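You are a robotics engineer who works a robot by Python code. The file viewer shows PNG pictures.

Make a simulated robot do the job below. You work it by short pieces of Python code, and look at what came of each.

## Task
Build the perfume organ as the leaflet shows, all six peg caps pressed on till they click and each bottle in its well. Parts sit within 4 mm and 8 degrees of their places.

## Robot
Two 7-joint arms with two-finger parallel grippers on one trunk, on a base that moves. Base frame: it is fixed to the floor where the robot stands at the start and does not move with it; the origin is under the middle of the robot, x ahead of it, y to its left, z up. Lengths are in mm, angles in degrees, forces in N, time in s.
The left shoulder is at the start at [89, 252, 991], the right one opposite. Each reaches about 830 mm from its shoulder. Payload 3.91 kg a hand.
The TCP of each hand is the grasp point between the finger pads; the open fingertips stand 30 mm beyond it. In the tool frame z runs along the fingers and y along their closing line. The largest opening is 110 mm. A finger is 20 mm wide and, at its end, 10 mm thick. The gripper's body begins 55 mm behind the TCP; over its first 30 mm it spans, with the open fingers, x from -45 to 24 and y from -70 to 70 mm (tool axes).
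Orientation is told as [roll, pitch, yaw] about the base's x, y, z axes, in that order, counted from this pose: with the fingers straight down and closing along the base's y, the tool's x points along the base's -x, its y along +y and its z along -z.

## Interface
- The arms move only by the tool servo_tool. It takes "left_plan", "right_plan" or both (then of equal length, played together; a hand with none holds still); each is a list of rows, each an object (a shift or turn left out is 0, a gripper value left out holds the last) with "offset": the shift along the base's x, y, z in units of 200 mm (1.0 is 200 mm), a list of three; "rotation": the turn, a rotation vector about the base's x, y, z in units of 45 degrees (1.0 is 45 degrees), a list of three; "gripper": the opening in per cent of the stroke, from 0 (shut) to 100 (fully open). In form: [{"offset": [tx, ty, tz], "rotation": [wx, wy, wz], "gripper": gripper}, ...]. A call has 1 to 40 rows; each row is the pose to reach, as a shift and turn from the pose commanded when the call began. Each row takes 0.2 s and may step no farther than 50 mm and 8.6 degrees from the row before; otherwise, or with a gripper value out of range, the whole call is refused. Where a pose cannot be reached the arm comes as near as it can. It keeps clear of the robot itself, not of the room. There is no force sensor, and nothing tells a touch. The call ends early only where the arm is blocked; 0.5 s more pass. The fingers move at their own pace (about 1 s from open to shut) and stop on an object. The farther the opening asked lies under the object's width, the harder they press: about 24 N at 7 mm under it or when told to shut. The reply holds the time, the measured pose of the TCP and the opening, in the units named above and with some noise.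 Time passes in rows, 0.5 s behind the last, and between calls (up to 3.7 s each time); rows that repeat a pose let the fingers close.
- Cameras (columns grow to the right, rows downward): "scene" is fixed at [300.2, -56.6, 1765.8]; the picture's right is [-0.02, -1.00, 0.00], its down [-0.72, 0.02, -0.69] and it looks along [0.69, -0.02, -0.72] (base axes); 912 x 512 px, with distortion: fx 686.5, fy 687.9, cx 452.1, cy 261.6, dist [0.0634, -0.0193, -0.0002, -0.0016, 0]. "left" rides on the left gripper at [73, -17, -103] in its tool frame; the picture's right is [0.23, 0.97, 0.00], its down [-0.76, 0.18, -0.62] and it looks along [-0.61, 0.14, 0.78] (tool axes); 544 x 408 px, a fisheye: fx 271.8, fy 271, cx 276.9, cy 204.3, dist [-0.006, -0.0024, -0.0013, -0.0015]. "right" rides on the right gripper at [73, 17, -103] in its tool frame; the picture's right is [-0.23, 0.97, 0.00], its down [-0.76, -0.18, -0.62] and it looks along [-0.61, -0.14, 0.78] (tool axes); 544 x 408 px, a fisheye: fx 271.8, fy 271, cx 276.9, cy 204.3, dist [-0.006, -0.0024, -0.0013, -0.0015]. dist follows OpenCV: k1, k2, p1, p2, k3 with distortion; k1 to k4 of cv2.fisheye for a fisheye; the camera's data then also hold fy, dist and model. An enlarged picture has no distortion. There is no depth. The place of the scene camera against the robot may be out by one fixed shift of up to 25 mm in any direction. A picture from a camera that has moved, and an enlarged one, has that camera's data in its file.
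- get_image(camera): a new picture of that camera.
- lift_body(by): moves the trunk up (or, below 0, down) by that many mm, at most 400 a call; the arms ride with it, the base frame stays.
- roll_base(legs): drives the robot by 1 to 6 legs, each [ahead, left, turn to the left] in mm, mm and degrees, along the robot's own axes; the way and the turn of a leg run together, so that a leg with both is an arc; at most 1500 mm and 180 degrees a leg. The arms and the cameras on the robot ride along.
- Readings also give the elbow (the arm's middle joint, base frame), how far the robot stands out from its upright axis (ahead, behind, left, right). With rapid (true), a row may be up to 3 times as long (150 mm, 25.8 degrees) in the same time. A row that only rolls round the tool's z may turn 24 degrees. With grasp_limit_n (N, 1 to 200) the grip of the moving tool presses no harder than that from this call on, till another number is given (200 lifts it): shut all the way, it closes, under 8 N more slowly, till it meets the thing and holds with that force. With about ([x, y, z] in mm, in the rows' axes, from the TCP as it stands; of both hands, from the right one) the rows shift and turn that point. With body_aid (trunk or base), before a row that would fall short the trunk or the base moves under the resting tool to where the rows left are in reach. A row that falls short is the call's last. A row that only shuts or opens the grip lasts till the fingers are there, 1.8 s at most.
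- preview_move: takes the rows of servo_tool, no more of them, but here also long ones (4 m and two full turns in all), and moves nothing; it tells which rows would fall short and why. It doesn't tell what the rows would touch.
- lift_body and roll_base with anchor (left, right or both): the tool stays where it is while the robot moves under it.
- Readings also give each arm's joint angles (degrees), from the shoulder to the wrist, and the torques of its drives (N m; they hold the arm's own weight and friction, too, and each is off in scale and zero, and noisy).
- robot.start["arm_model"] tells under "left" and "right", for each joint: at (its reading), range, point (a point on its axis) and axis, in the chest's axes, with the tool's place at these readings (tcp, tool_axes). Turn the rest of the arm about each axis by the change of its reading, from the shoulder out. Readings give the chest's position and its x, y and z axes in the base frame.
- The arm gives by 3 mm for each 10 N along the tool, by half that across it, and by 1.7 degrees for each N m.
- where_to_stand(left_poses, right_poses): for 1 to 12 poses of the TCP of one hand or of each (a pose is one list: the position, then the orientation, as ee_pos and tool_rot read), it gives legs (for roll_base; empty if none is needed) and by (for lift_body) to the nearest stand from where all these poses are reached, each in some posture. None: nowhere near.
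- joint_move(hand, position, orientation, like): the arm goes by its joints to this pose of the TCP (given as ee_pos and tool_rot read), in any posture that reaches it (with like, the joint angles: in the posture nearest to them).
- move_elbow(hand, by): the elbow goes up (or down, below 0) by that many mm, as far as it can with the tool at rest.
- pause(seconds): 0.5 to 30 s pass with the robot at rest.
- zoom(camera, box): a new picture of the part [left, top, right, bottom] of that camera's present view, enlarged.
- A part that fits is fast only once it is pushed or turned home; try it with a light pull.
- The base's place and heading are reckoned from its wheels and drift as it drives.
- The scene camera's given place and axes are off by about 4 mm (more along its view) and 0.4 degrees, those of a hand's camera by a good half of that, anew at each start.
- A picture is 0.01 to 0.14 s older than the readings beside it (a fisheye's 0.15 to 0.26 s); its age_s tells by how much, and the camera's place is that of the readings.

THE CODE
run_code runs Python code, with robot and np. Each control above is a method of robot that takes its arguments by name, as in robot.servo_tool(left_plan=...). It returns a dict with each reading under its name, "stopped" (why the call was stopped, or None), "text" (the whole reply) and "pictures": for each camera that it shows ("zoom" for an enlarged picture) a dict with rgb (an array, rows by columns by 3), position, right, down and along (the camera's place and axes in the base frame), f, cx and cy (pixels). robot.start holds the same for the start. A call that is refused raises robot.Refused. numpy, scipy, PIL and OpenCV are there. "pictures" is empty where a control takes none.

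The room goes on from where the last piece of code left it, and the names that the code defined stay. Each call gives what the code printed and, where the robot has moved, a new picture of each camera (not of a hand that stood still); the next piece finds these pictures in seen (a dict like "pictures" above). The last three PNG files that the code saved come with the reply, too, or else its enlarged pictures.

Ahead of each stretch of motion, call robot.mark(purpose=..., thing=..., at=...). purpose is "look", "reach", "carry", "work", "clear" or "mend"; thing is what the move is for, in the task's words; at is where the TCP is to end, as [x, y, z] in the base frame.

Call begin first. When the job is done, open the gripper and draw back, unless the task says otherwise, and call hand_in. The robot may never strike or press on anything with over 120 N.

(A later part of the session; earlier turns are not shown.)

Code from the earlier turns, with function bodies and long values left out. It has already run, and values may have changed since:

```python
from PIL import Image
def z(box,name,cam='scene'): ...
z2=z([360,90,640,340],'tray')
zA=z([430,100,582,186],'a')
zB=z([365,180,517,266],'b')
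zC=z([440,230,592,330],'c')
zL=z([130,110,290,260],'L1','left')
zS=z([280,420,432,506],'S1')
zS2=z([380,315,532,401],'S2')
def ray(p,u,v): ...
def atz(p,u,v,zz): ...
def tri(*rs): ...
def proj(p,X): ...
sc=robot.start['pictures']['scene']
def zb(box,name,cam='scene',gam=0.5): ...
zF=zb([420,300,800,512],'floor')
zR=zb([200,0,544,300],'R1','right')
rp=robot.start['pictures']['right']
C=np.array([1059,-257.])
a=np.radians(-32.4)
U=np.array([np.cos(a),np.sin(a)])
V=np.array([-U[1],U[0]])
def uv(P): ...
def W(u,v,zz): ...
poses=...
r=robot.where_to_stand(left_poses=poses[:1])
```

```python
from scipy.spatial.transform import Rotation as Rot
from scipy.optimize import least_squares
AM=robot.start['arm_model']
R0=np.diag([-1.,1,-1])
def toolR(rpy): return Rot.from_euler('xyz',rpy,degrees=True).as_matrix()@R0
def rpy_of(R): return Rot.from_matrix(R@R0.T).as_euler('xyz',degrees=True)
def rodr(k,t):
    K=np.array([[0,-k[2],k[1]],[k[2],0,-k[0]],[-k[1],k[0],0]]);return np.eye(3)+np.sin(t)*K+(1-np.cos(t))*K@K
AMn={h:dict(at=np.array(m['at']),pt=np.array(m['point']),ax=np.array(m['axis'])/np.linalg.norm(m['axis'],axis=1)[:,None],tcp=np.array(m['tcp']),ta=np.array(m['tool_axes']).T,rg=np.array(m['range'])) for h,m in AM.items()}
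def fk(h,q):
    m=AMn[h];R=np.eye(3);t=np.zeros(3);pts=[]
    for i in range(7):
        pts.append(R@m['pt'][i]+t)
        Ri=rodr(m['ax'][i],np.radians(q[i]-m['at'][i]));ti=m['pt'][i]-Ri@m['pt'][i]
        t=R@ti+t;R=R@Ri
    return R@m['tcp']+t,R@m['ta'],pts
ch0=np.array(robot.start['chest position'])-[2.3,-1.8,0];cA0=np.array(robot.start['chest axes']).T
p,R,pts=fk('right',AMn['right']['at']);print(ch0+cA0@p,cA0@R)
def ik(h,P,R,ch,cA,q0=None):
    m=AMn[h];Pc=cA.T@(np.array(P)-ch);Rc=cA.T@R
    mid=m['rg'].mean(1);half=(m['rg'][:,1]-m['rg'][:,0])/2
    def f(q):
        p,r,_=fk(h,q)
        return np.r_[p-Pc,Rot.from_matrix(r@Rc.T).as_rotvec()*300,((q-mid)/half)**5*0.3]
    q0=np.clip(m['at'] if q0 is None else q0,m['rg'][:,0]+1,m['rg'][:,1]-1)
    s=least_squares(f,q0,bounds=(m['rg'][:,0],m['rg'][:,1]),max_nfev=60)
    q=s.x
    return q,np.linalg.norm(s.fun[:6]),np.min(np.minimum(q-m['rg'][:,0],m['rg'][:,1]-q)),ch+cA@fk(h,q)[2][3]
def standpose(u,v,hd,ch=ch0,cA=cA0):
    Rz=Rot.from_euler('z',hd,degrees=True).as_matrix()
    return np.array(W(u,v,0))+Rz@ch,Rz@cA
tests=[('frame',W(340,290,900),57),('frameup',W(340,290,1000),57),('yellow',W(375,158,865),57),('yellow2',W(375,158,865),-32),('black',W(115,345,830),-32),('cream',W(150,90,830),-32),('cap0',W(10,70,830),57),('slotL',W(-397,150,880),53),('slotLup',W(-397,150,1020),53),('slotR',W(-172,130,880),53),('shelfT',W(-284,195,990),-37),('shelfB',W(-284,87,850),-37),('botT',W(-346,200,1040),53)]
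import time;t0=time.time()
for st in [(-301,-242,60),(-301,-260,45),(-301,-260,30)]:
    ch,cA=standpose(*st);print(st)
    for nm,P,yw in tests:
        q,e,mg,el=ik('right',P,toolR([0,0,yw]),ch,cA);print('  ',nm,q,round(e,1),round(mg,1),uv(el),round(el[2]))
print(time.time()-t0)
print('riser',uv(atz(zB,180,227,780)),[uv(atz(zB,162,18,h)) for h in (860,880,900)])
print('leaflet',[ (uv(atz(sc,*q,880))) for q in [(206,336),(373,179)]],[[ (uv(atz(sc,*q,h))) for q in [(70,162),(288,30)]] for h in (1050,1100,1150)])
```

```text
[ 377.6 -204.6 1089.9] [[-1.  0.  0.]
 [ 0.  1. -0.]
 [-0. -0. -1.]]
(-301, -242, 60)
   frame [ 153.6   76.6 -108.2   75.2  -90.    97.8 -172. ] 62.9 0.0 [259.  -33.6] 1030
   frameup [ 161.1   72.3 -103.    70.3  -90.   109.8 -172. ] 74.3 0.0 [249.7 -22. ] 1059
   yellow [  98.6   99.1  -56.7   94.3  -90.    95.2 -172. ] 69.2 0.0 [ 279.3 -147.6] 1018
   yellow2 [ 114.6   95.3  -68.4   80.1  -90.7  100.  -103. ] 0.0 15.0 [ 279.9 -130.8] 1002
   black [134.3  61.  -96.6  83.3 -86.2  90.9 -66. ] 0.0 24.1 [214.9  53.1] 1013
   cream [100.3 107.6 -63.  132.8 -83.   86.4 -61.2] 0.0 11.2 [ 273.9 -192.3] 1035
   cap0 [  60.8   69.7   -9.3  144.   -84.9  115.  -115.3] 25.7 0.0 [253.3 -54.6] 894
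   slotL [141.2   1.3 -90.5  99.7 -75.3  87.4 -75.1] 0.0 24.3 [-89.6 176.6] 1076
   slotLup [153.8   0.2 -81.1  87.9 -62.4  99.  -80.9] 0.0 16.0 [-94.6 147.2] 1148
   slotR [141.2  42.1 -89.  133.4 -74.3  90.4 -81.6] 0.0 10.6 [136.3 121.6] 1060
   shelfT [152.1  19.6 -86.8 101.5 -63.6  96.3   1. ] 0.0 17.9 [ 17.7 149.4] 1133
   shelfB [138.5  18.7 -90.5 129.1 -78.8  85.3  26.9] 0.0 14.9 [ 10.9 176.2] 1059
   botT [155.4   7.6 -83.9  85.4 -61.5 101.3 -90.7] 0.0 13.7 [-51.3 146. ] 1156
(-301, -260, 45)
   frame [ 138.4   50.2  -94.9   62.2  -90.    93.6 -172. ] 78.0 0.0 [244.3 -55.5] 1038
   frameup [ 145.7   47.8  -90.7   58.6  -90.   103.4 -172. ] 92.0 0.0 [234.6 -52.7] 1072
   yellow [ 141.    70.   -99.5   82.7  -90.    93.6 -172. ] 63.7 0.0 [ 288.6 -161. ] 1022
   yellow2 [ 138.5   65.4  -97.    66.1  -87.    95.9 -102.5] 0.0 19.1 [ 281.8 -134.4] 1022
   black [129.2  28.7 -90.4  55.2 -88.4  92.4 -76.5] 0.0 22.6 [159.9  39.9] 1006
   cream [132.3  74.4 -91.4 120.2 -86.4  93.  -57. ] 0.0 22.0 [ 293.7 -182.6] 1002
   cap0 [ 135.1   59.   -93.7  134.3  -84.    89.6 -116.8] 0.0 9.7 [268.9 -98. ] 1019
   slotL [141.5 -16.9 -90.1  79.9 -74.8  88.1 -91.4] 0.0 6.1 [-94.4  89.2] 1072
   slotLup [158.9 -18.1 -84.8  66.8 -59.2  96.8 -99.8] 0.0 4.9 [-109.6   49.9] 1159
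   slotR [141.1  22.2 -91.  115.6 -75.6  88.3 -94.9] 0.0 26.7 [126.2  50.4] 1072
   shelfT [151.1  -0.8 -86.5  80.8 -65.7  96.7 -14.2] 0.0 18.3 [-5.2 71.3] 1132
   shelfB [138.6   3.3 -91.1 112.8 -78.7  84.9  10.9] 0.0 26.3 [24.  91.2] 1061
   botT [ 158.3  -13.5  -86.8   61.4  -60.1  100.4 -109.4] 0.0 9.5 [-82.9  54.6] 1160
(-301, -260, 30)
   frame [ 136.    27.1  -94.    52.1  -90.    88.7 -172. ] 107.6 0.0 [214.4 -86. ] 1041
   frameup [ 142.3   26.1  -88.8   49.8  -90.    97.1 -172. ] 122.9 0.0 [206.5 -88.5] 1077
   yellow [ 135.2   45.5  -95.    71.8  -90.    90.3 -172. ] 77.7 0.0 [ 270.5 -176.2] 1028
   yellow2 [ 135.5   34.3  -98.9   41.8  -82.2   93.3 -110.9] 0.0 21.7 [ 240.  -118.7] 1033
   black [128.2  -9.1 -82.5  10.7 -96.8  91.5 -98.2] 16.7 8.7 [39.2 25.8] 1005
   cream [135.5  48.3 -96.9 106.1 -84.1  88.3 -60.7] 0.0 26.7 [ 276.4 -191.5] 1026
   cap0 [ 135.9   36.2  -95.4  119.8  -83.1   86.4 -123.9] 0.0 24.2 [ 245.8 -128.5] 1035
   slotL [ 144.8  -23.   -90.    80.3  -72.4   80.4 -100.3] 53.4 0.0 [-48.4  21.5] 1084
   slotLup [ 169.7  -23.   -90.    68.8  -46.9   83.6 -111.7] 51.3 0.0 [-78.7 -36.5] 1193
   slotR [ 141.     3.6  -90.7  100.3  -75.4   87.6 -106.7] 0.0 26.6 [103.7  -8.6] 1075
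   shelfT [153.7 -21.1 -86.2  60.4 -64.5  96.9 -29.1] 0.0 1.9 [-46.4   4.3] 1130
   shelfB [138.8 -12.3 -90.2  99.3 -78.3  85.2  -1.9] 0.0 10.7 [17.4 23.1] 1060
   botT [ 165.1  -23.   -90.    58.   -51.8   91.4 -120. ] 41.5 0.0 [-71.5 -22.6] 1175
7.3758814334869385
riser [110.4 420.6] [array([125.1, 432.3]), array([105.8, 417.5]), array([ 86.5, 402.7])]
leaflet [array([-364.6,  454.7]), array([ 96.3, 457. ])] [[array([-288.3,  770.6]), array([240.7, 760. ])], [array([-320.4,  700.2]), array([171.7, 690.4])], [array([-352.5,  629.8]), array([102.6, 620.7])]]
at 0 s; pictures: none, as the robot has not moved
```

```python
def zavg(box,cam='scene',n=3):
    ims=[];ps=[]
    for i in range(n):
        p=robot.zoom(camera=cam,box=box)['pictures']['zoom'];ims.append(p['rgb'].astype(np.float32));ps.append(p)
    p=dict(ps[0]);p['rgb']=np.clip(np.mean(ims,0),0,255).round().astype(np.uint8)
    for k in ('position','right','down','along'): p[k]=np.mean([q[k] for q in ps],0)
    return p
S0={}
for nm,(x,y) in dict(fr1=(430,100),fr2=(430,135),bl=(365,180),bl2=(395,160),bot=(490,150),mid=(470,195),cr=(445,250),cr2=(480,215),b1=(280,420),b2=(380,315),b3=(350,426),red=(400,225)).items():
    S0[nm]=zavg([x,y,x+152,y+86],n=2)
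def rows_from(P0,Rr0,poses,grip=None):
    out=[]
    for P,R in poses:
        d={'offset':[float(x) for x in (np.array(P)-P0)/200],'rotation':[float(x) for x in Rot.from_matrix(R@Rr0.T).as_rotvec(degrees=True)/45]}
        out.append(d)
    return out
def rel(st,P,yw):
    Rz=Rot.from_euler('z',st[2],degrees=True).as_matrix()
    return Rz.T@(np.array(P)-np.array(W(st[0],st[1],0))),toolR([0,0,yw-st[2]])
Pr=np.array(robot.start['right_ee_pos']);Rr=toolR(robot.start['right_tool_rot'])
Pl=np.array(robot.start['left_ee_pos']);Rl=toolR(robot.start['left_tool_rot'])
seq=[(W(150,200,1050),-32),(W(350,290,1000),-123),(W(350,290,890),-123),(W(350,290,1000),-123),(W(-172,130,960),-127),(W(-172,130,880),-127),(W(-397,150,1000),-127),(W(-397,150,880),-127),(W(-397,150,1000),-127),(W(115,345,950),-32),(W(115,345,825),-32),(W(150,90,825),-32),(W(10,70,825),-32),(W(375,158,865),-32),(W(-284,87,990),-37),(W(-284,87,850),-37),(W(-400,97,870),-37),(W(-392,205,1040),-37)]
for st in [(-290,-260,50),(-300,-250,55)]:
    rp_=rows_from(Pr,Rr,[rel(st,P,y) for P,y in seq])
    lp_=rows_from(Pl,Rl,[(np.array([400,480,1000.]),toolR([0,0,20]))]*len(seq))
    try:
        r=robot.preview_move(right_plan=rp_,left_plan=lp_);print(st,r['text'])
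    except robot.Refused as e: print(st,e)
```

```text
(-290, -260, 50) row 16 goes too far
(-300, -250, 55) row 16 goes too far
at 0 s; pictures: scene, 046_zoom.png, 047_zoom.png, 048_zoom.png
```

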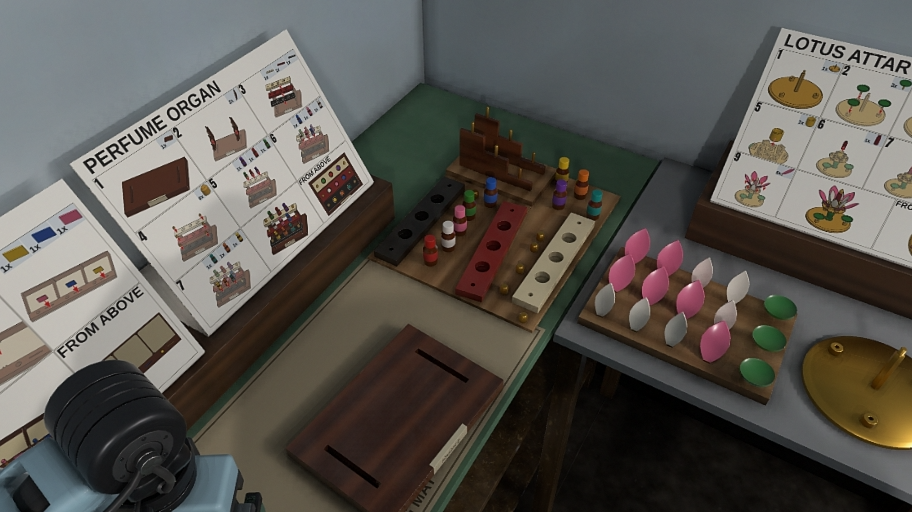

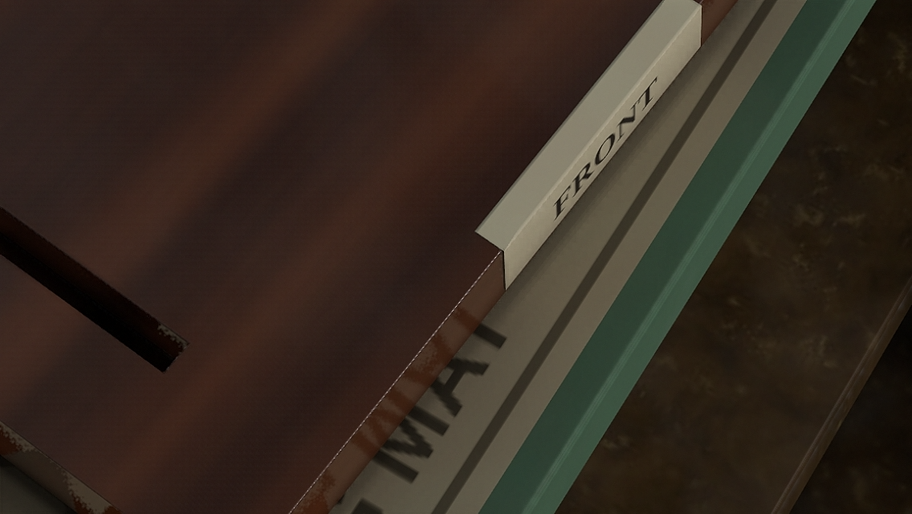

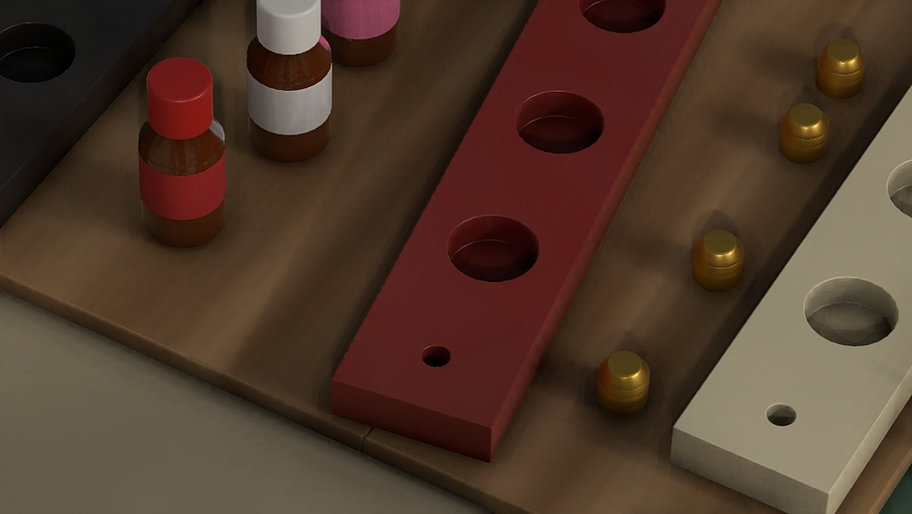

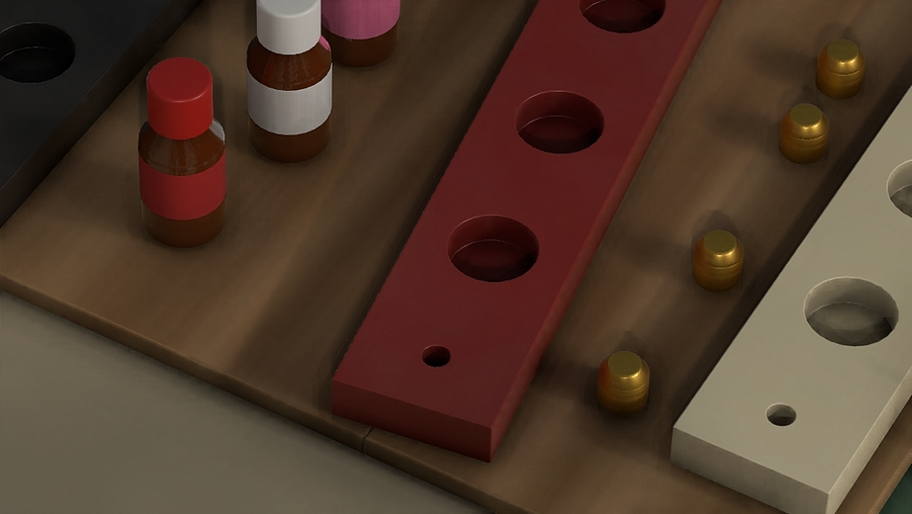

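```python
for st in [(-290,-260,50),(-300,-250,55)]:
  for sq in (seq[:9],seq[:1]+seq[9:]):
    rp_=rows_from(Pr,Rr,[rel(st,P,y) for P,y in sq])
    lp_=rows_from(Pl,Rl,[(np.array([400,480,1000.]),toolR([0,0,20]))]*len(sq))
    try:
        r=robot.preview_move(right_plan=rp_,left_plan=lp_);print(st,r['text'])
    except robot.Refused as e: print(st,e)
```

```text
(-290, -260, 50) left hand would fall short: row 1, 2, 3, 4, 5, 6, 7, 8, 9 (row 1: joint 1, 6 at its end (1 is at the shoulder); short by 36.0 mm and 2.0 degrees; another posture of the arm reaches the last pose; with body_aid the robot looks for a place from which the rows are in reach)
right hand would fall short: row 2, 4, 7, 8, 9 (row 2: the arm is stretched; short by 15.0 mm and 6.0 degrees; the last pose is in reach with the trunk moved by 150.0 mm; with body_aid the robot looks for a place from which the rows are in reach)
(-290, -260, 50) left hand would fall short: row 1, 2, 3, 4, 5, 6, 7, 8, 9, 10 (row 1: joint 1, 6 at its end (1 is at the shoulder); short by 36.0 mm and 2.0 degrees; another posture of the arm reaches the last pose; with body_aid the robot looks for a place from which the rows are in reach)
right hand would fall short: row 9, 10 (row 9: the arm would meet the robot's body; short by 23.0 mm and 0.0 degrees; the last pose is in reach with the trunk moved by 200.0 mm; with body_aid the robot looks for a place from which the rows are in reach)
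(-300, -250, 55) left hand would fall short: row 1, 2, 3, 4, 5, 6, 7, 8, 9 (row 1: joint 1, 6 at its end (1 is at the shoulder); short by 41.0 mm and 2.0 degrees; another posture of the arm reaches the last pose; with body_aid the robot looks for a place from which the rows are in reach)
right hand would fall short: row 5, 6, 7, 8, 9 (row 5: joint 6, 7 at its end (1 is at the shoulder); short by 190.0 mm and 125.0 degrees; another posture of the arm reaches the last pose; with body_aid the robot looks for a place from which the rows are in reach)
(-300, -250, 55) left hand would fall short: row 1, 2, 3, 4, 5, 6, 7, 8, 9, 10 (row 1: joint 1, 6 at its end (1 is at the shoulder); short by 41.0 mm and 2.0 degrees; another posture of the arm reaches the last pose; with body_aid the robot looks for a place from which the rows are in reach)
right hand would fall short: row 5 (row 5: joint 4 at its end (1 is at the shoulder); short by 13.0 mm and 0.0 degrees; another posture of the arm reaches the last pose; with body_aid the robot looks for a place from which the rows are in reach)
at 0 s; pictures: scene
```

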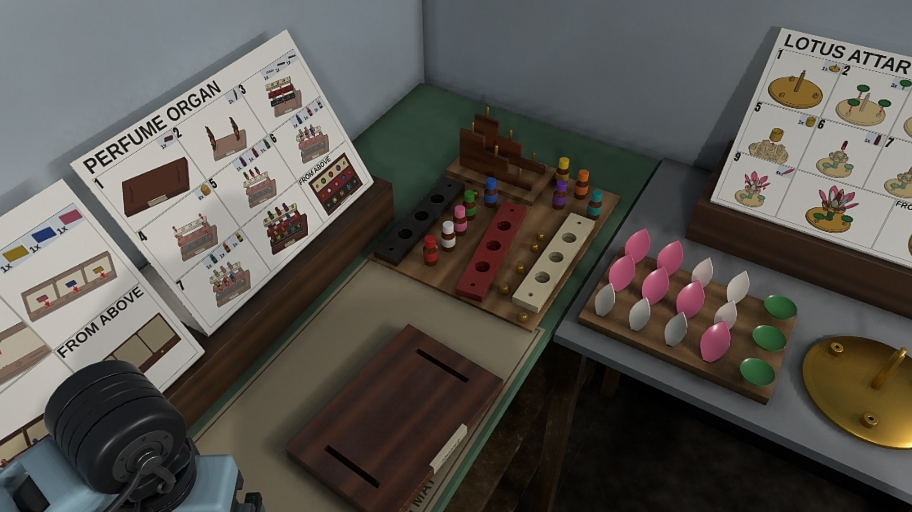

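```python
def rows_yaw(P0,y0,st,sq):
    out=[]
    for P,y in sq:
        p,_=rel(st,P,y)
        out.append({'offset':[float(x) for x in (p-P0)/200],'rotation':[0,0,float((y-st[2]-y0)/45)]})
    return out
lp0=lambda n:[{'offset':[0,0.8,-0.4],'rotation':[0,0,0.5]}]*n
for st in [(-300,-250,55),(-300,-265,57),(-290,-270,60),(-280,-280,60)]:
  for sq in (seq[:9],seq[:1]+seq[9:]):
    try:
        r=robot.preview_move(right_plan=rows_yaw(Pr,0,st,sq),left_plan=lp0(len(sq)));print(st,r['text'])
    except robot.Refused as e: print(st,e)
  key=[seq[i] for i in (1,2,6,7,10,11,12,13,15,16,17)]
  r=robot.where_to_stand(right_poses=[[float(x) for x in rel(st,P,y)[0]]+[0,0,float(y-st[2])] for P,y in key]);print('   stand:',r['text'].replace('\n',' '))
```

```text
(-300, -250, 55) every row is in reach
(-300, -250, 55) right hand would fall short: row 5 (row 5: joint 4 at its end (1 is at the shoulder); short by 17.0 mm and 0.0 degrees; another posture of the arm reaches the last pose; with body_aid the robot looks for a place from which the rows are in reach)
   stand: legs: [[75.0, 0.0, 0.0]] by: 200.0
(-300, -265, 57) right hand would fall short: row 2, 4 (row 2: the arm is stretched; short by 4.0 mm and 1.0 degrees; another posture of the arm reaches the last pose; with body_aid the robot looks for a place from which the rows are in reach)
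(-300, -265, 57) every row is in reach
   stand: legs: [[75.0, -75.0, 0.0]] by: 200.0
(-290, -270, 60) right hand would fall short: row 1, 2 (row 1: joint 1, 6 at its end (1 is at the shoulder); short by 114.0 mm and 39.0 degrees; another posture of the arm reaches the last pose; with body_aid the robot looks for a place from which the rows are in reach)
(-290, -270, 60) right hand would fall short: row 1, 5 (row 1: joint 1, 6 at its end (1 is at the shoulder); short by 114.0 mm and 39.0 degrees; another posture of the arm reaches the last pose; with body_aid the robot looks for a place from which the rows are in reach)
   stand: legs: [[75.0, -75.0, 0.0]] by: 200.0
(-280, -280, 60) right hand would fall short: row 1, 2 (row 1: joint 1, 6 at its end (1 is at the shoulder); short by 80.0 mm and 28.0 degrees; another posture of the arm reaches the last pose; with body_aid the robot looks for a place from which the rows are in reach)
(-280, -280, 60) right hand would fall short: row 1 (row 1: joint 1, 6 at its end (1 is at the shoulder); short by 80.0 mm and 28.0 degrees; another posture of the arm reaches the last pose; with body_aid the robot looks for a place from which the rows are in reach)
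   stand: legs: [[75.0, 0.0, 0.0]] by: 200.0
at 0 s; pictures: scene
```

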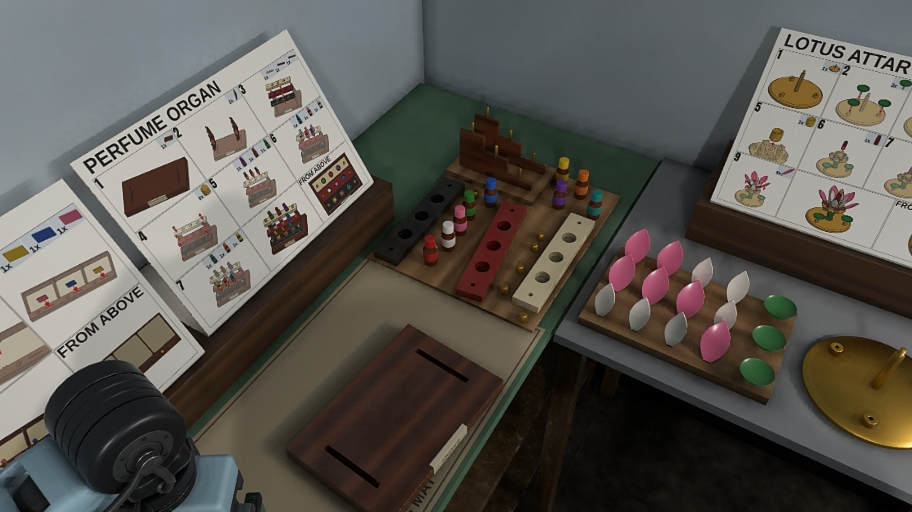

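```python
robot.mark(purpose='reach',thing='side frame',at=W(330,290,900))
r=robot.lift_body(by=190,anchor='both');print(r['text']);last=r
```

```text
t: 3.5
left_ee_pos: [569.2, 189.4, 1111.2]
left_tool_rot: [0.0, 0.1, 0.1]
left_opening: 110.0
left_joint angles: [130.6, 30.3, -99.3, 78.0, -74.4, 93.6, -133.0]
left_joint torques: [15.13, -0.35, 6.3, -1.59, 0.01, 0.19, -0.05]
left_elbow: [338.6, 392.6, 1271.3]
right_ee_pos: [379.6, -205.0, 1089.3]
right_tool_rot: [0.1, 0.0, 0.0]
right_opening: 110.1
right_joint angles: [128.4, 51.3, -89.9, 125.7, -74.0, 94.5, -105.0]
right_joint torques: [14.34, -1.75, 6.26, -0.14, 0.0, 0.25, 0.1]
right_elbow: [273.9, -489.7, 1247.1]
trunk travel left (down, up): [-440.0, 74.0]
robot x, y, heading: [2.3, -1.8, 0.0]
stands out: [622.0, 280.0, 468.0, 557.0]
chest position: [31.6, -0.3, 1188.8]
chest axes: [[0.9274, 0.0, -0.3741], [0.0, 1.0, 0.0], [0.3741, 0.0, 0.9274]]
at 4 s; pictures: scene
```

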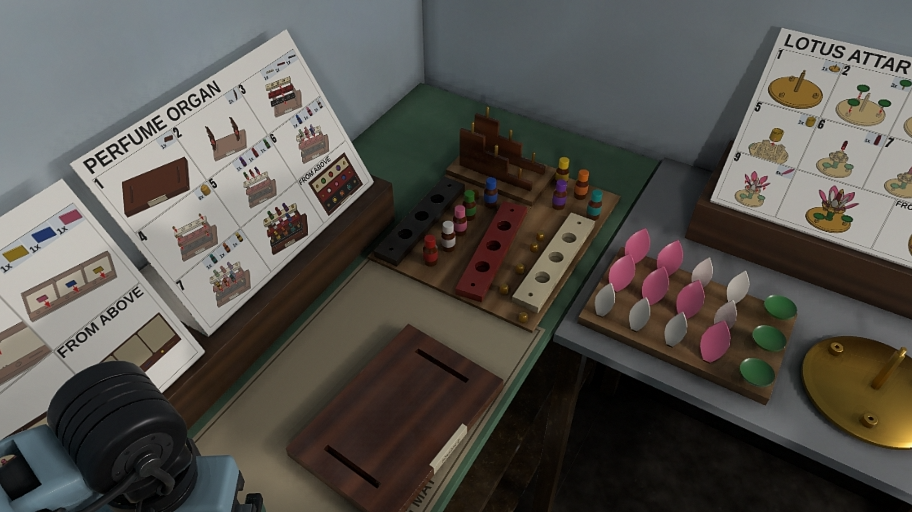

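```python
Pr=np.array(last['right_ee_pos'])
lp0=lambda n:[{'offset':[-0.8,0.9,-0.4],'rotation':[0,0,0.5]}]*n
seqA=[(W(50,150,1050),-20),(W(365,300,1000),-123),(W(365,300,880),-123),(W(365,300,1000),-123),(W(-172,130,960),-127),(W(-172,130,860),-127),(W(-410,150,1000),-127),(W(-410,150,860),-127),(W(-410,150,1000),-127)]
seqB=[(W(50,150,1050),-20),(W(115,360,950),-32),(W(115,360,815),-32),(W(150,90,815),-32),(W(0,70,815),-32),(W(390,170,855),-32),(W(-284,87,990),-37),(W(-284,87,840),-37),(W(-415,97,860),-37),(W(-405,205,1040),-37)]
for st in [(-300,-230,55),(-280,-220,55),(-270,-200,55),(-280,-200,50),(-260,-220,58),(-300,-200,50)]:
  for sq in (seqA,seqB):
    try:
        r=robot.preview_move(right_plan=rows_yaw(Pr,0,st,sq),left_plan=lp0(len(sq)));print(st,r['text'][:230])
    except robot.Refused as e: print(st,e)
```

```text
(-300, -230, 55) right hand would fall short: row 3 (row 3: the arm is stretched; short by 30.0 mm and 0.0 degrees; another posture of the arm reaches the last pose; with body_aid the robot looks for a place from which the rows are in reach)
(-300, -230, 55) every row is in reach
(-280, -220, 55) every row is in reach
(-280, -220, 55) every row is in reach
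(-270, -200, 55) every row is in reach
(-270, -200, 55) every row is in reach
(-280, -200, 50) every row is in reach
(-280, -200, 50) right hand would fall short: row 10 (row 10: the arm would meet the robot's body; short by 11.0 mm and 0.0 degrees; no clear posture reaches the last pose from here; it does with the base 71.0 mm ahead and 71.0 to the left; it doe
(-260, -220, 58) every row is in reach
(-260, -220, 58) every row is in reach
(-300, -200, 50) every row is in reach
(-300, -200, 50) every row is in reach
at 4 s; pictures: scene
```

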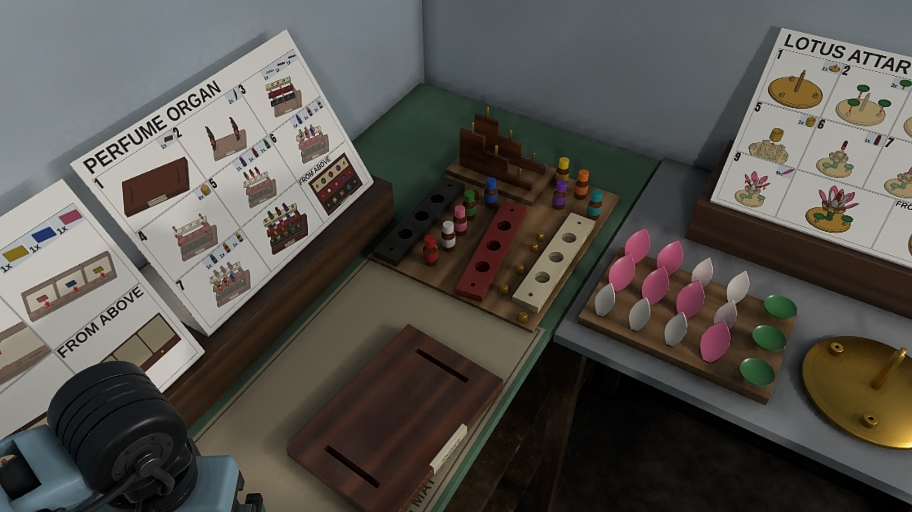

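```python
zR2=zb([200,0,544,300],'R1','right')
ch1=np.array(last['chest position'])-[2.3,-1.8,0];cA1=np.array(last['chest axes']).T
ST=(-285,-208,55)
ch,cA=standpose(*ST,ch=ch1,cA=cA1)
CAMT={'left':(np.array([73,-17,-103.]),np.array([[0.23,0.97,0],[-0.76,0.18,-0.62],[-0.61,0.14,0.78]]))}
def camof(P,R,h='left'):
    t,A=CAMT[h];d=dict(robot.start['pictures'][h]);d.update(position=P+R@t,right=R@A[0],down=R@A[1],along=R@A[2]);return d
tg=np.array([W(-402,95,800),W(-392,205,800),W(-177,75,800),W(-167,185,800),W(-392,205,945),W(-167,185,945),W(-402,95,850),W(-177,75,850)])
def segd(a,b,c,d):
    s=np.linspace(0,1,40)[:,None];A=a+(b-a)*s;B=c+(d-c)*np.linspace(0,1,120)[:,None]
    return np.min(np.linalg.norm(A[:,None]-B[None],axis=2))
scp=sc['position']
def frameR(az,el,roll):
    zt=np.array([np.cos(np.radians(el))*np.cos(np.radians(az)),np.cos(np.radians(el))*np.sin(np.radians(az)),np.sin(np.radians(el))])
    xt=np.array([0,0,1.])-zt*zt[2];xt/=np.linalg.norm(xt);xt=rodr(zt,np.radians(roll))@xt
    return np.stack([xt,np.cross(zt,xt),zt],1)
qL=np.array(last['left_joint angles'])
for (u,v,zz),az,el,ro in [((-600,130,1040),-32,5,0),((-590,230,1040),-45,5,0),((-600,60,1040),-20,5,0),((-590,200,1040),-55,-10,40),((-590,200,1040),-55,-10,-40),((-580,260,1020),-65,-20,-50),((-580,260,1020),-65,-20,50)]:
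    P=np.array(W(u,v,zz));R=frameR(az,el,ro)
    q,e,mg,elb=ik('left',P,R,ch,cA,qL)
    pts=[ch+cA@x for x in fk('left',q)[2]]
    occ=[min(segd(a,b,scp,t) for a,b in [(pts[1],pts[3]),(pts[3],pts[5]),(pts[5],P),(P,camof(P,R)['position'])]) for t in tg]
    print((u,v,zz),az,el,ro,q,round(e,1),round(mg),uv(elb),round(elb[2]),'occ',np.round(occ),'\n   ',proj(camof(P,R),tg).round().tolist())
```

```text
(-600, 130, 1040) -32 5 0 [  69.6   93.8  -79.   112.2    6.9   71.8 -123.7] 0.0 32 [-869.4 -124.5] 1181 occ [105. 122. 139. 178. 153. 223. 115. 154.] 
    [[262.0, 259.0], [195.0, 242.0], [274.0, 190.0], [227.0, 178.0], [202.0, 161.0], [237.0, 118.0], [268.0, 236.0], [279.0, 171.0]]
(-590, 230, 1040) -45 5 0 [  77.3   70.9  -72.2   86.3   -3.9   86.6 -106.1] 0.0 28 [-835.7  -18.1] 1112 occ [ 97. 151. 139. 178. 173. 223. 109. 154.] 
    [[294.0, 257.0], [228.0, 253.0], [275.0, 187.0], [228.0, 181.0], [242.0, 172.0], [238.0, 120.0], [303.0, 235.0], [280.0, 168.0]]
(-600, 60, 1040) -20 5 0 [  86.9  109.6 -105.2  127.2    9.3   63.8 -133.9] 0.0 17 [-862.5 -214. ] 1210 occ [107. 113. 139. 178. 162. 223. 116. 154.] 
    [[245.0, 255.0], [185.0, 230.0], [281.0, 193.0], [237.0, 177.0], [190.0, 151.0], [249.0, 118.0], [250.0, 231.0], [287.0, 173.0]]
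(-590, 200, 1040) -55 -10 40 [  83.8   73.1  -73.1   91.5  -18.5   90.3 -140.2] 0.0 25 [-840.7  -21.2] 1130 occ [ 97. 150. 139. 178. 160. 223. 109. 154.] 
    [[346.0, 185.0], [289.0, 223.0], [292.0, 131.0], [251.0, 158.0], [242.0, 161.0], [215.0, 109.0], [337.0, 164.0], [282.0, 114.0]]
(-590, 200, 1040) -55 -10 -40 [ 94.7  73.7 -86.9  91.5 -15.4  89.3 -63.4] 0.0 26 [-841.4  -17.4] 1146 occ [ 95. 148. 139. 178. 160. 223. 107. 154.] 
    [[185.0, 171.0], [127.0, 136.0], [204.0, 90.0], [165.0, 60.0], [188.0, 71.0], [215.0, 11.0], [205.0, 156.0], [220.0, 76.0]]
(-580, 260, 1020) -65 -20 -50 [ 108.6   57.9 -102.3   73.3  -20.7   98.2  -59.3] 0.0 17 [-793.    64.2] 1163 occ [ 78. 124. 139. 177. 169. 223.  91. 154.] 
    [[220.0, 132.0], [167.0, 96.0], [239.0, 45.0], [203.0, 11.0], [249.0, 49.0], [267.0, -28.0], [243.0, 123.0], [259.0, 35.0]]
(-580, 260, 1020) -65 -20 50 [  95.9   58.1  -82.    73.3  -28.7  101.2 -152.7] 0.0 14 [-794.    57.5] 1130 occ [ 82. 131. 139. 178. 176. 223.  96. 154.] 
    [[345.0, 121.0], [303.0, 174.0], [270.0, 93.0], [238.0, 131.0], [243.0, 119.0], [189.0, 92.0], [332.0, 100.0], [256.0, 78.0]]
at 4 s; pictures: R1.png
```

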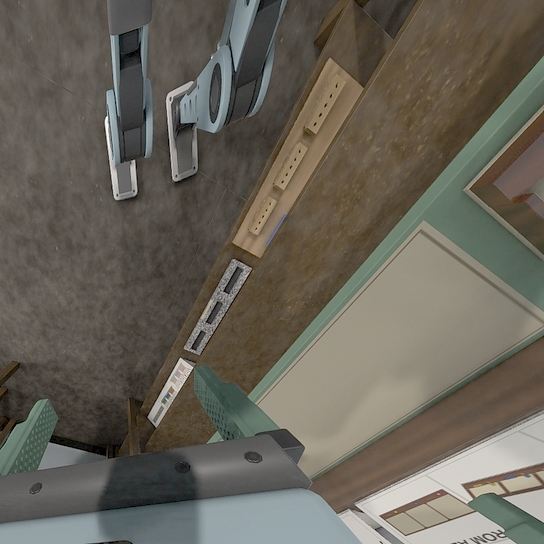

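```python
tgt=np.array(W(-285,-208,0))[:2]-[2.3,-1.8];th=np.radians(55)
Rh=np.array([[np.cos(th/2),np.sin(th/2)],[-np.sin(th/2),np.cos(th/2)]])
leg=Rh@tgt/(np.sin(th/2)/(th/2));print(leg)
for s in np.linspace(0.1,1,10):
    t=th*s;Rm=np.array([[np.cos(t/2),-np.sin(t/2)],[np.sin(t/2),np.cos(t/2)]]);Rt=Rm@Rm
    p=Rm@leg*s*np.sin(t/2)/(t/2)
    print(uv(p),uv(p+Rt@[620,190]),uv(p+Rt@[115,170]),uv(p+Rt@[115,-170]))
r=robot.roll_base(legs=[[float(leg[0]),float(leg[1]),55.0]]);print(r['text']);last=r
```

```text
[ 516.2 -594.6]
[-955.4 -369.3] [-582.9  161.4] [-969.1 -164.6] [-760.3 -432.8]
[-877.6 -380.8] [-557.6  183.2] [-910.8 -178.3] [-677.2 -425.3]
[-799.  -384.8] [-534.6  207.3] [-851.5 -186.4] [-595.3 -409.9]
[-720.3 -381.2] [-513.9  233.5] [-791.6 -188.7] [-515.2 -386.7]
[-642.4 -370.1] [-495.9  261.6] [-731.8 -185.4] [-437.7 -355.9]
[-565.9 -351.6] [-480.6  291.2] [-672.6 -176.2] [-363.5 -317.8]
[-491.5 -325.8] [-468.2  322.2] [-614.6 -161.5] [-293.3 -272.8]
[-420. -293.] [-458.9  354.3] [-558.2 -141.3] [-227.7 -221.2]
[-351.9 -253.5] [-452.6  387. ] [-504.  -115.7] [-167.4 -163.6]
[-287.9 -207.7] [-449.6  420.3] [-452.5  -85.1] [-112.9 -100.5]
t: 9.3
left_ee_pos: [881.9, 302.5, 1112.4]
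left_tool_rot: [0.0, 0.1, 54.8]
left_opening: 110.0
left_joint angles: [130.7, 30.3, -99.3, 78.1, -74.3, 93.7, -133.0]
left_joint torques: [14.96, -0.81, 6.2, -1.7, -0.03, 0.02, -0.08]
left_elbow: [582.1, 234.7, 1273.1]
right_ee_pos: [1094.9, -79.8, 1091.7]
right_tool_rot: [0.0, 0.1, 54.7]
right_opening: 110.1
right_joint angles: [128.5, 51.3, -89.8, 125.6, -74.0, 94.6, -105.0]
right_joint torques: [14.29, -2.89, 6.27, -0.86, -0.16, 0.25, 0.1]
right_elbow: [1271.4, -331.3, 1248.0]
trunk travel left (down, up): [-441.0, 73.0]
robot x, y, heading: [713.2, -272.0, 54.5]
stands out: [621.0, 280.0, 468.0, 556.0]
chest position: [726.7, -244.7, 1188.8]
chest axes: [[0.5361, 0.7568, -0.3739], [-0.8161, 0.5779, -0.0003], [0.2158, 0.3053, 0.9275]]
cut short: leg 1
at 9 s; pictures: scene, right, left
```

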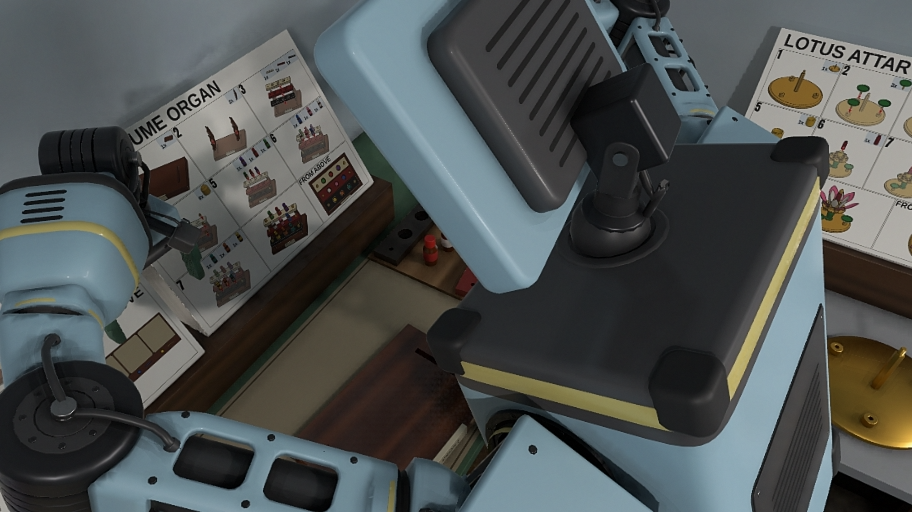

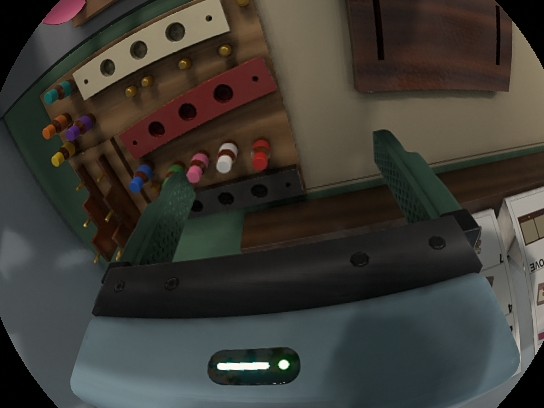

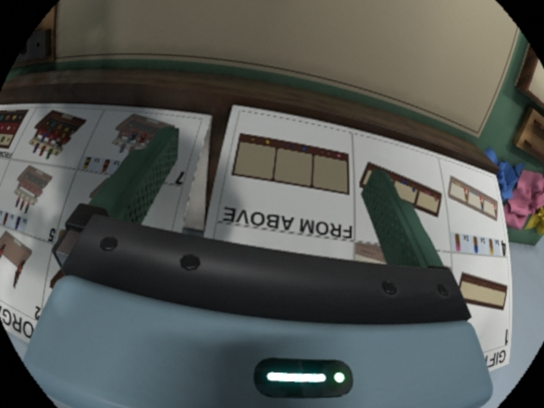

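```python
print(last['stopped'],[k for k in last.keys()],last.get('cut short'))
print(uv(last['robot x, y, heading']))
H0={}
H0['base']=zavg([335,0,520,110],'right')
H0['tray']=zavg([30,0,310,240],'right')
def sv(p,name,gam=0.7,scale=1):
    im=Image.fromarray((255*(p['rgb']/255.)**gam).astype(np.uint8))
    if scale!=1: im=im.resize((int(im.width*scale),int(im.height*scale)),Image.BICUBIC)
    im.save(name+'.png')
sv(H0['base'],'h1');sv(H0['tray'],'h2')
for k in H0: print({a:b for a,b in H0[k].items() if a!='rgb'},H0[k]['rgb'].shape)
```

```text
None ['stopped', 'text', 't', 'left_ee_pos', 'left_tool_rot', 'left_opening', 'left_joint angles', 'left_joint torques', 'left_elbow', 'right_ee_pos', 'right_tool_rot', 'right_opening', 'right_joint angles', 'right_joint torques', 'right_elbow', 'trunk travel left (down, up)', 'robot x, y, heading', 'stands out', 'chest position', 'chest axes', 'cut short', 'pictures'] leg 1
[-283.9 -198. ]
{'position': array([1040.9, -130.1, 1192.8]), 'right': array([-0.7,  0.7, -0. ]), 'down': array([0.6, 0.5, 0.6]), 'along': array([ 0.5,  0.4, -0.8]), 'f': 283.6, 'cx': -64.5, 'cy': 608.1, 'age_s': 0.182} (544, 544, 3)
{'position': array([1040.9, -130.1, 1192.8]), 'right': array([-0.7,  0.7, -0. ]), 'down': array([0.6, 0.5, 0.6]), 'along': array([ 0.5,  0.4, -0.8]), 'f': 233.0, 'cx': 499.4, 'cy': 499.4, 'age_s': 0.182} (544, 544, 3)
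at 9 s; pictures: h1.png, h2.png
```

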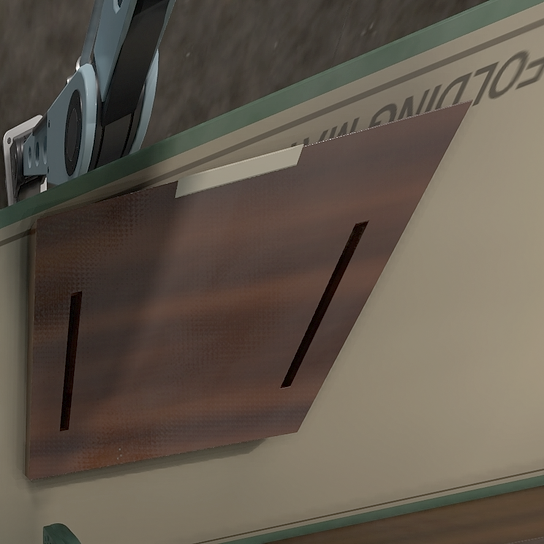

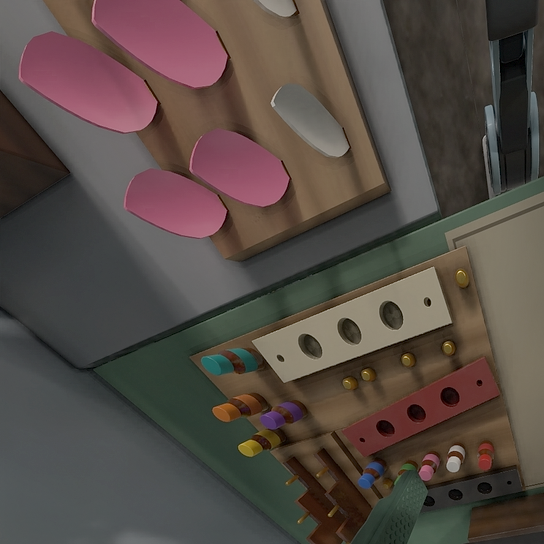

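```python
np.set_printoptions(precision=2,suppress=True,linewidth=160)
ps=[robot.get_image(camera='right')['pictures']['right'] for i in range(6)]
print(np.array([p['position'] for p in ps]));print(np.array([p['along'] for p in ps])*1000)
ht=H0['tray'];hb=H0['base']
pairs={'cream0':((zC,530,330),(ht,428,302)),'cream4':((z2,619,272),(ht,280,358)),'red0':((zC,233,280),(ht,479,383)),'red4':((zB,879,180),(ht,362,439)),'black0':((zB,156,411),(ht,506,484)),
 'bRR':((zS2,169,52),(hb,31,480)),'bFR':((zS2,740,388),(hb,38,220)),'bRL':((zS,35,167),(hb,299,432))}
for k,(a_,b_) in pairs.items(): print(k,tri(ray(*a_),ray(*b_)),atz(*a_,803),atz(*b_,803))
print(tri(ray(zL,407,343),ray(hb,299,432)))
```

```text
[[1040.9 -130.1 1192.8]
 [1040.9 -130.1 1192.8]
 [1040.9 -130.1 1192.8]
 [1040.9 -130.1 1192.8]
 [1040.9 -130.1 1192.8]
 [1040.9 -130.1 1192.8]]
[[ 468.3  413.8 -780.7]
 [ 468.3  413.8 -780.7]
 [ 468.3  413.8 -780.7]
 [ 468.3  413.8 -780.7]
 [ 468.3  413.8 -780.7]
 [ 468.3  413.8 -780.7]]
cream0 (array([1086.25, -203.46,  859.87]), [8.5, 8.5]) [1137.4  -221.86  803.  ] [1093.44 -205.83  803.  ]
cream4 (array([1264.05, -317.25,  854.4 ]), [10.2, 10.2]) [1329.33 -341.46  803.  ] [1289.11 -333.71  803.  ]
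red0 (array([1110.29, -107.64,  864.63]), [4.5, 4.5]) [1164.18 -115.76  803.  ] [1124.55  -98.18  803.  ]
red4 (array([1262.7 , -186.21,  898.99]), [5.5, 5.5]) [1370.93 -206.79  803.  ] [1333.74 -197.09  803.  ]
black0 (array([1210.91,   35.85,  853.97]), [0.8, 0.8]) [1262.73   41.62  803.  ] [1235.75   59.94  803.  ]
bRR (array([1033.65,    3.52,  855.07]), [3.6, 3.6]) [1073.17    3.62  803.  ] [1033.99   28.25  803.  ]
bFR (array([ 919.87, -144.01,  848.49]), [8.8, 8.8]) [ 950.07 -157.57  803.  ] [ 904.9  -135.94  803.  ]
bRL (array([816.86, 180.18, 841.76]), [4.5, 4.5]) [835.37 185.87 803.  ] [792.88 220.36 803.  ]
(array([811.21, 188.23, 833.23]), [4.3, 4.3])
at 9 s; pictures: none, as the robot has not moved
```

```python
from scipy.ndimage import map_coordinates, gaussian_filter
from PIL import ImageDraw
def rays(p,uvs):
    uvs=np.atleast_2d(uvs).astype(float)
    x=(uvs[:,0]-p['cx'])/p['f'];y=(uvs[:,1]-p['cy'])/p['f']
    d=p['along']+x[:,None]*p['right']+y[:,None]*p['down']
    return d/np.linalg.norm(d,axis=1)[:,None]
def atzs(p,uvs,zz):
    d=rays(p,uvs);o=p['position'];return o+d*((zz-o[2])/d[:,2])[:,None]
def gimg(p):
    if '_g' not in p: p['_g']=gaussian_filter(np.sqrt(p['rgb'].astype(np.float32)+4),(0.8,0.8,0))
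    return p['_g']
def edges(p,P,T,search=6,half=1):
    """P,T Nx3 points and tangents -> subpixel edge pts, normals, strength, ok"""
    g=gimg(p);a=proj(p,P);b=proj(p,P+T*0.05);t=b-a;t/=np.linalg.norm(t,axis=1)[:,None]+1e-12
    n=np.stack([t[:,1],-t[:,0]],1)
    s=np.arange(-search-1,search+1.01,0.5);w=np.arange(-half,half+1)
    xy=a[:,None,None,:]+s[None,:,None,None]*n[:,None,None,:]+w[None,None,:,None]*t[:,None,None,:]
    prof=np.stack([map_coordinates(g[...,c],[xy[...,1],xy[...,0]],order=1,mode='nearest').mean(2) for c in range(3)],-1)
    d=np.linalg.norm(prof[:,2:]-prof[:,:-2],axis=-1);ss=s[1:-1]
    i=np.argmax(d[:,1:-1],1)+1;k=np.arange(len(P))
    y0,y1,y2=d[k,i-1],d[k,i],d[k,i+1];den=y0-2*y1+y2
    off=ss[i]+0.5*np.clip(np.where(np.abs(den)>1e-9,0.5*(y0-y2)/np.where(np.abs(den)>1e-9,den,1),0),-1,1)
    H,Wd=g.shape[:2]
    ok=(a[:,0]>3)&(a[:,0]<Wd-4)&(a[:,1]>3)&(a[:,1]<H-4)&(i>1)&(i<d.shape[1]-2)
    return a+off[:,None]*n,n,y1,ok
def circ(c,r,n=72,a0=0,a1=360):
    t=np.radians(np.linspace(a0,a1,n,endpoint=(a1-a0)<360))
    return np.array(c)+r*np.stack([np.cos(t),np.sin(t),0*t],1),np.stack([-np.sin(t),np.cos(t),0*t],1)
def fit_circle(p,c,r,searches=(8,4,2.5),fixr=False,a0=0,a1=360):
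    c=np.array(c,float)
    for s in searches:
        P,T=circ(c,r,90,a0,a1);e,n,st,ok=edges(p,P,T,s);ok&=st>0.06
        if ok.sum()<12: return None
        Q=atzs(p,e[ok],c[2])[:,:2];w=np.sqrt(np.minimum(st[ok],0.6)/0.6)
        mmpx=np.linalg.norm(c-p['position'])/p['f']
        f=lambda x:w*(np.linalg.norm(Q-x[:2],axis=1)-(r if fixr else x[2]))
        so=least_squares(f,[c[0],c[1],r],loss='cauchy',f_scale=0.5*mmpx);c[:2]=so.x[:2]
        if not fixr:r=so.x[2]
    return c,r,float(np.median(np.abs(so.fun))),int(ok.sum())
def fit_line(p,A,B,searches=(6,3),n=40,trim=0.08):
    A=np.array(A,float);B=np.array(B,float)
    a,b=proj(p,[A,B])
    for s in searches:
        t=np.linspace(trim,1-trim,n)[:,None];P=A+(B-A)*t;T=np.tile((B-A)/np.linalg.norm(B-A),(n,1))
        e,nn,st,ok=edges(p,P,T,s,2);ok&=st>0.04
        if ok.sum()<6: return None
        a,b=proj(p,[A,B]);d=(b-a)/np.linalg.norm(b-a);nr=np.array([d[1],-d[0]]);L=np.linalg.norm(b-a)
        tt=(e[ok]-a)@d/L;oo=(e[ok]-a)@nr
        so=least_squares(lambda x:oo-x[0]*(1-tt)-x[1]*tt,[np.median(oo)]*2,loss='cauchy',f_scale=0.4)
        a=a+nr*so.x[0];b=b+nr*so.x[1]
        da,db=rays(p,[a,b]);A=p['position']+da*np.linalg.norm(A-p['position']);B=p['position']+db*np.linalg.norm(B-p['position'])
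    return a,b,float(np.median(np.abs(so.fun))),int(ok.sum())
def overlay(p,curves,name=None,gam=0.6,scale=2,crop=None,col=(0,255,255)):
    im=Image.fromarray((255*(p['rgb']/255.)**gam).astype(np.uint8));ox=oy=0
    if crop: im=im.crop(crop);ox,oy=crop[:2]
    im=im.resize((int(im.width*scale),int(im.height*scale)),Image.BICUBIC);d=ImageDraw.Draw(im)
    for cv in curves:
        q=(proj(p,cv)-[ox,oy]+0.5)*scale-0.5
        for x,y in q:
            if abs(x)<1e4 and abs(y)<1e4: d.point([(round(x),round(y))],fill=col)
    if name: im.save(name+'.png')
    return im
def seg(A,B,n=30): return np.array(A)+(np.array(B)-np.array(A))*np.linspace(0,1,n)[:,None]
CUR={}
def cur(cam):
    CUR[cam]=robot.get_image(camera=cam)['pictures'][cam];return CUR[cam]
def look(cam,pts,n=2,minw=None,pad=6,raw=None):
    p=raw or CUR[cam];q=proj(p,pts);lo=q.min(0)-pad;hi=q.max(0)+pad;H,Wd=p['rgb'].shape[:2]
    mw=minw or Wd/6
    c=(lo+hi)/2;hw=np.maximum((hi-lo)/2,[mw/2,mw/2*(H/Wd if cam=='scene' else 1)])
    c=np.clip(c,np.minimum(hw,[Wd/2,H/2]),np.maximum(np.array([Wd,H])-hw,[Wd/2,H/2]))
    box=[max(0,int(c[0]-hw[0])),max(0,int(c[1]-hw[1])),min(Wd,int(np.ceil(c[0]+hw[0]))),min(H,int(np.ceil(c[1]+hw[1])))]
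    v=zavg(box,cam,n);v['cam']=cam;v['box']=box;return v
cur('right')
zh=825
hand_ends={'cream':((428,302),(280,358)),'red':((479,383),(362,439))}
V1={}
for k,(a_,b_) in hand_ends.items():
    A=atz(ht,*a_,zh);B=atz(ht,*b_,zh);print(k,A,B,np.linalg.norm(A-B))
    for i,t in enumerate([0,0.225,0.5,0.775,1]):
        c=A+(B-A)*t;v=look('right',[c]);V1[(k,i)]=v
        res=fit_circle(v,c,4.4 if i in(0,4) else 14.5);v['fit']=res;print(k,i,res,v['f'])
def sheet(ims,name,cols=3):
    w=max(i.width for i in ims);h=max(i.height for i in ims);rows=-(-len(ims)//cols)
    S=Image.new('RGB',(w*cols,h*rows))
    for j,i in enumerate(ims):S.paste(i,(w*(j%cols),h*(j//cols)))
    S.save(name+'.png')
def patch(v,c,curves,rad=70,scale=2,gam=0.6):
    x,y=proj(v,[c])[0];return overlay(v,curves,crop=(int(x-rad),int(y-rad),int(x+rad),int(y+rad)),scale=scale,gam=gam)
sheet([patch(v,v['fit'][0],[circ(v['fit'][0],v['fit'][1],40)[0]],rad=90,scale=1.5) for v in V1.values()],'sheet',5)
```

```text
cream [1090.47 -201.55  825.  ] [1275.1  -322.22  825.  ] 220.56171516992032
cream 0 (array([1090.95, -202.39,  825.  ]), np.float64(4.421849700292655), 0.05119918768336973, 90) 929.3
cream 1 (array([1132.15, -229.16,  825.  ]), np.float64(14.367511331558743), 0.05712420958619013, 87) 832.4
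cream 2 (array([1182.95, -262.16,  825.  ]), np.float64(14.37481751540669), 0.05441941169971365, 90) 732.3
cream 3 (array([1233.72, -295.23,  825.  ]), np.float64(14.3511041044254), 0.059026698663498856, 90) 652.2
cream 4 (array([1274.85, -322.05,  825.  ]), np.float64(4.299012262371602), 0.07314802322751968, 90) 579.3
red [1119.83  -99.98  825.  ] [1317.21 -193.31  825.  ] 218.33727215577147
red 0 (array([1119.61,  -99.82,  825.  ]), np.float64(4.250785898902435), 0.04548832725909602, 90) 1200.7
red 1 (array([1164.16, -120.44,  825.  ]), np.float64(14.267921976156277), 0.046374457728509455, 83) 1212.4
red 2 (array([1219.07, -146.19,  825.  ]), np.float64(14.28589334287765), 0.044151556374538714, 83) 1213.7
red 3 (array([1274.13, -171.84,  825.  ]), np.float64(14.314589663212002), 0.05933823996354359, 84) 1126.3
red 4 (array([1318.75, -192.55,  825.  ]), np.float64(4.276391473820402), 0.061589219807695716, 84) 1031.4
at 9 s; pictures: sheet.png
```

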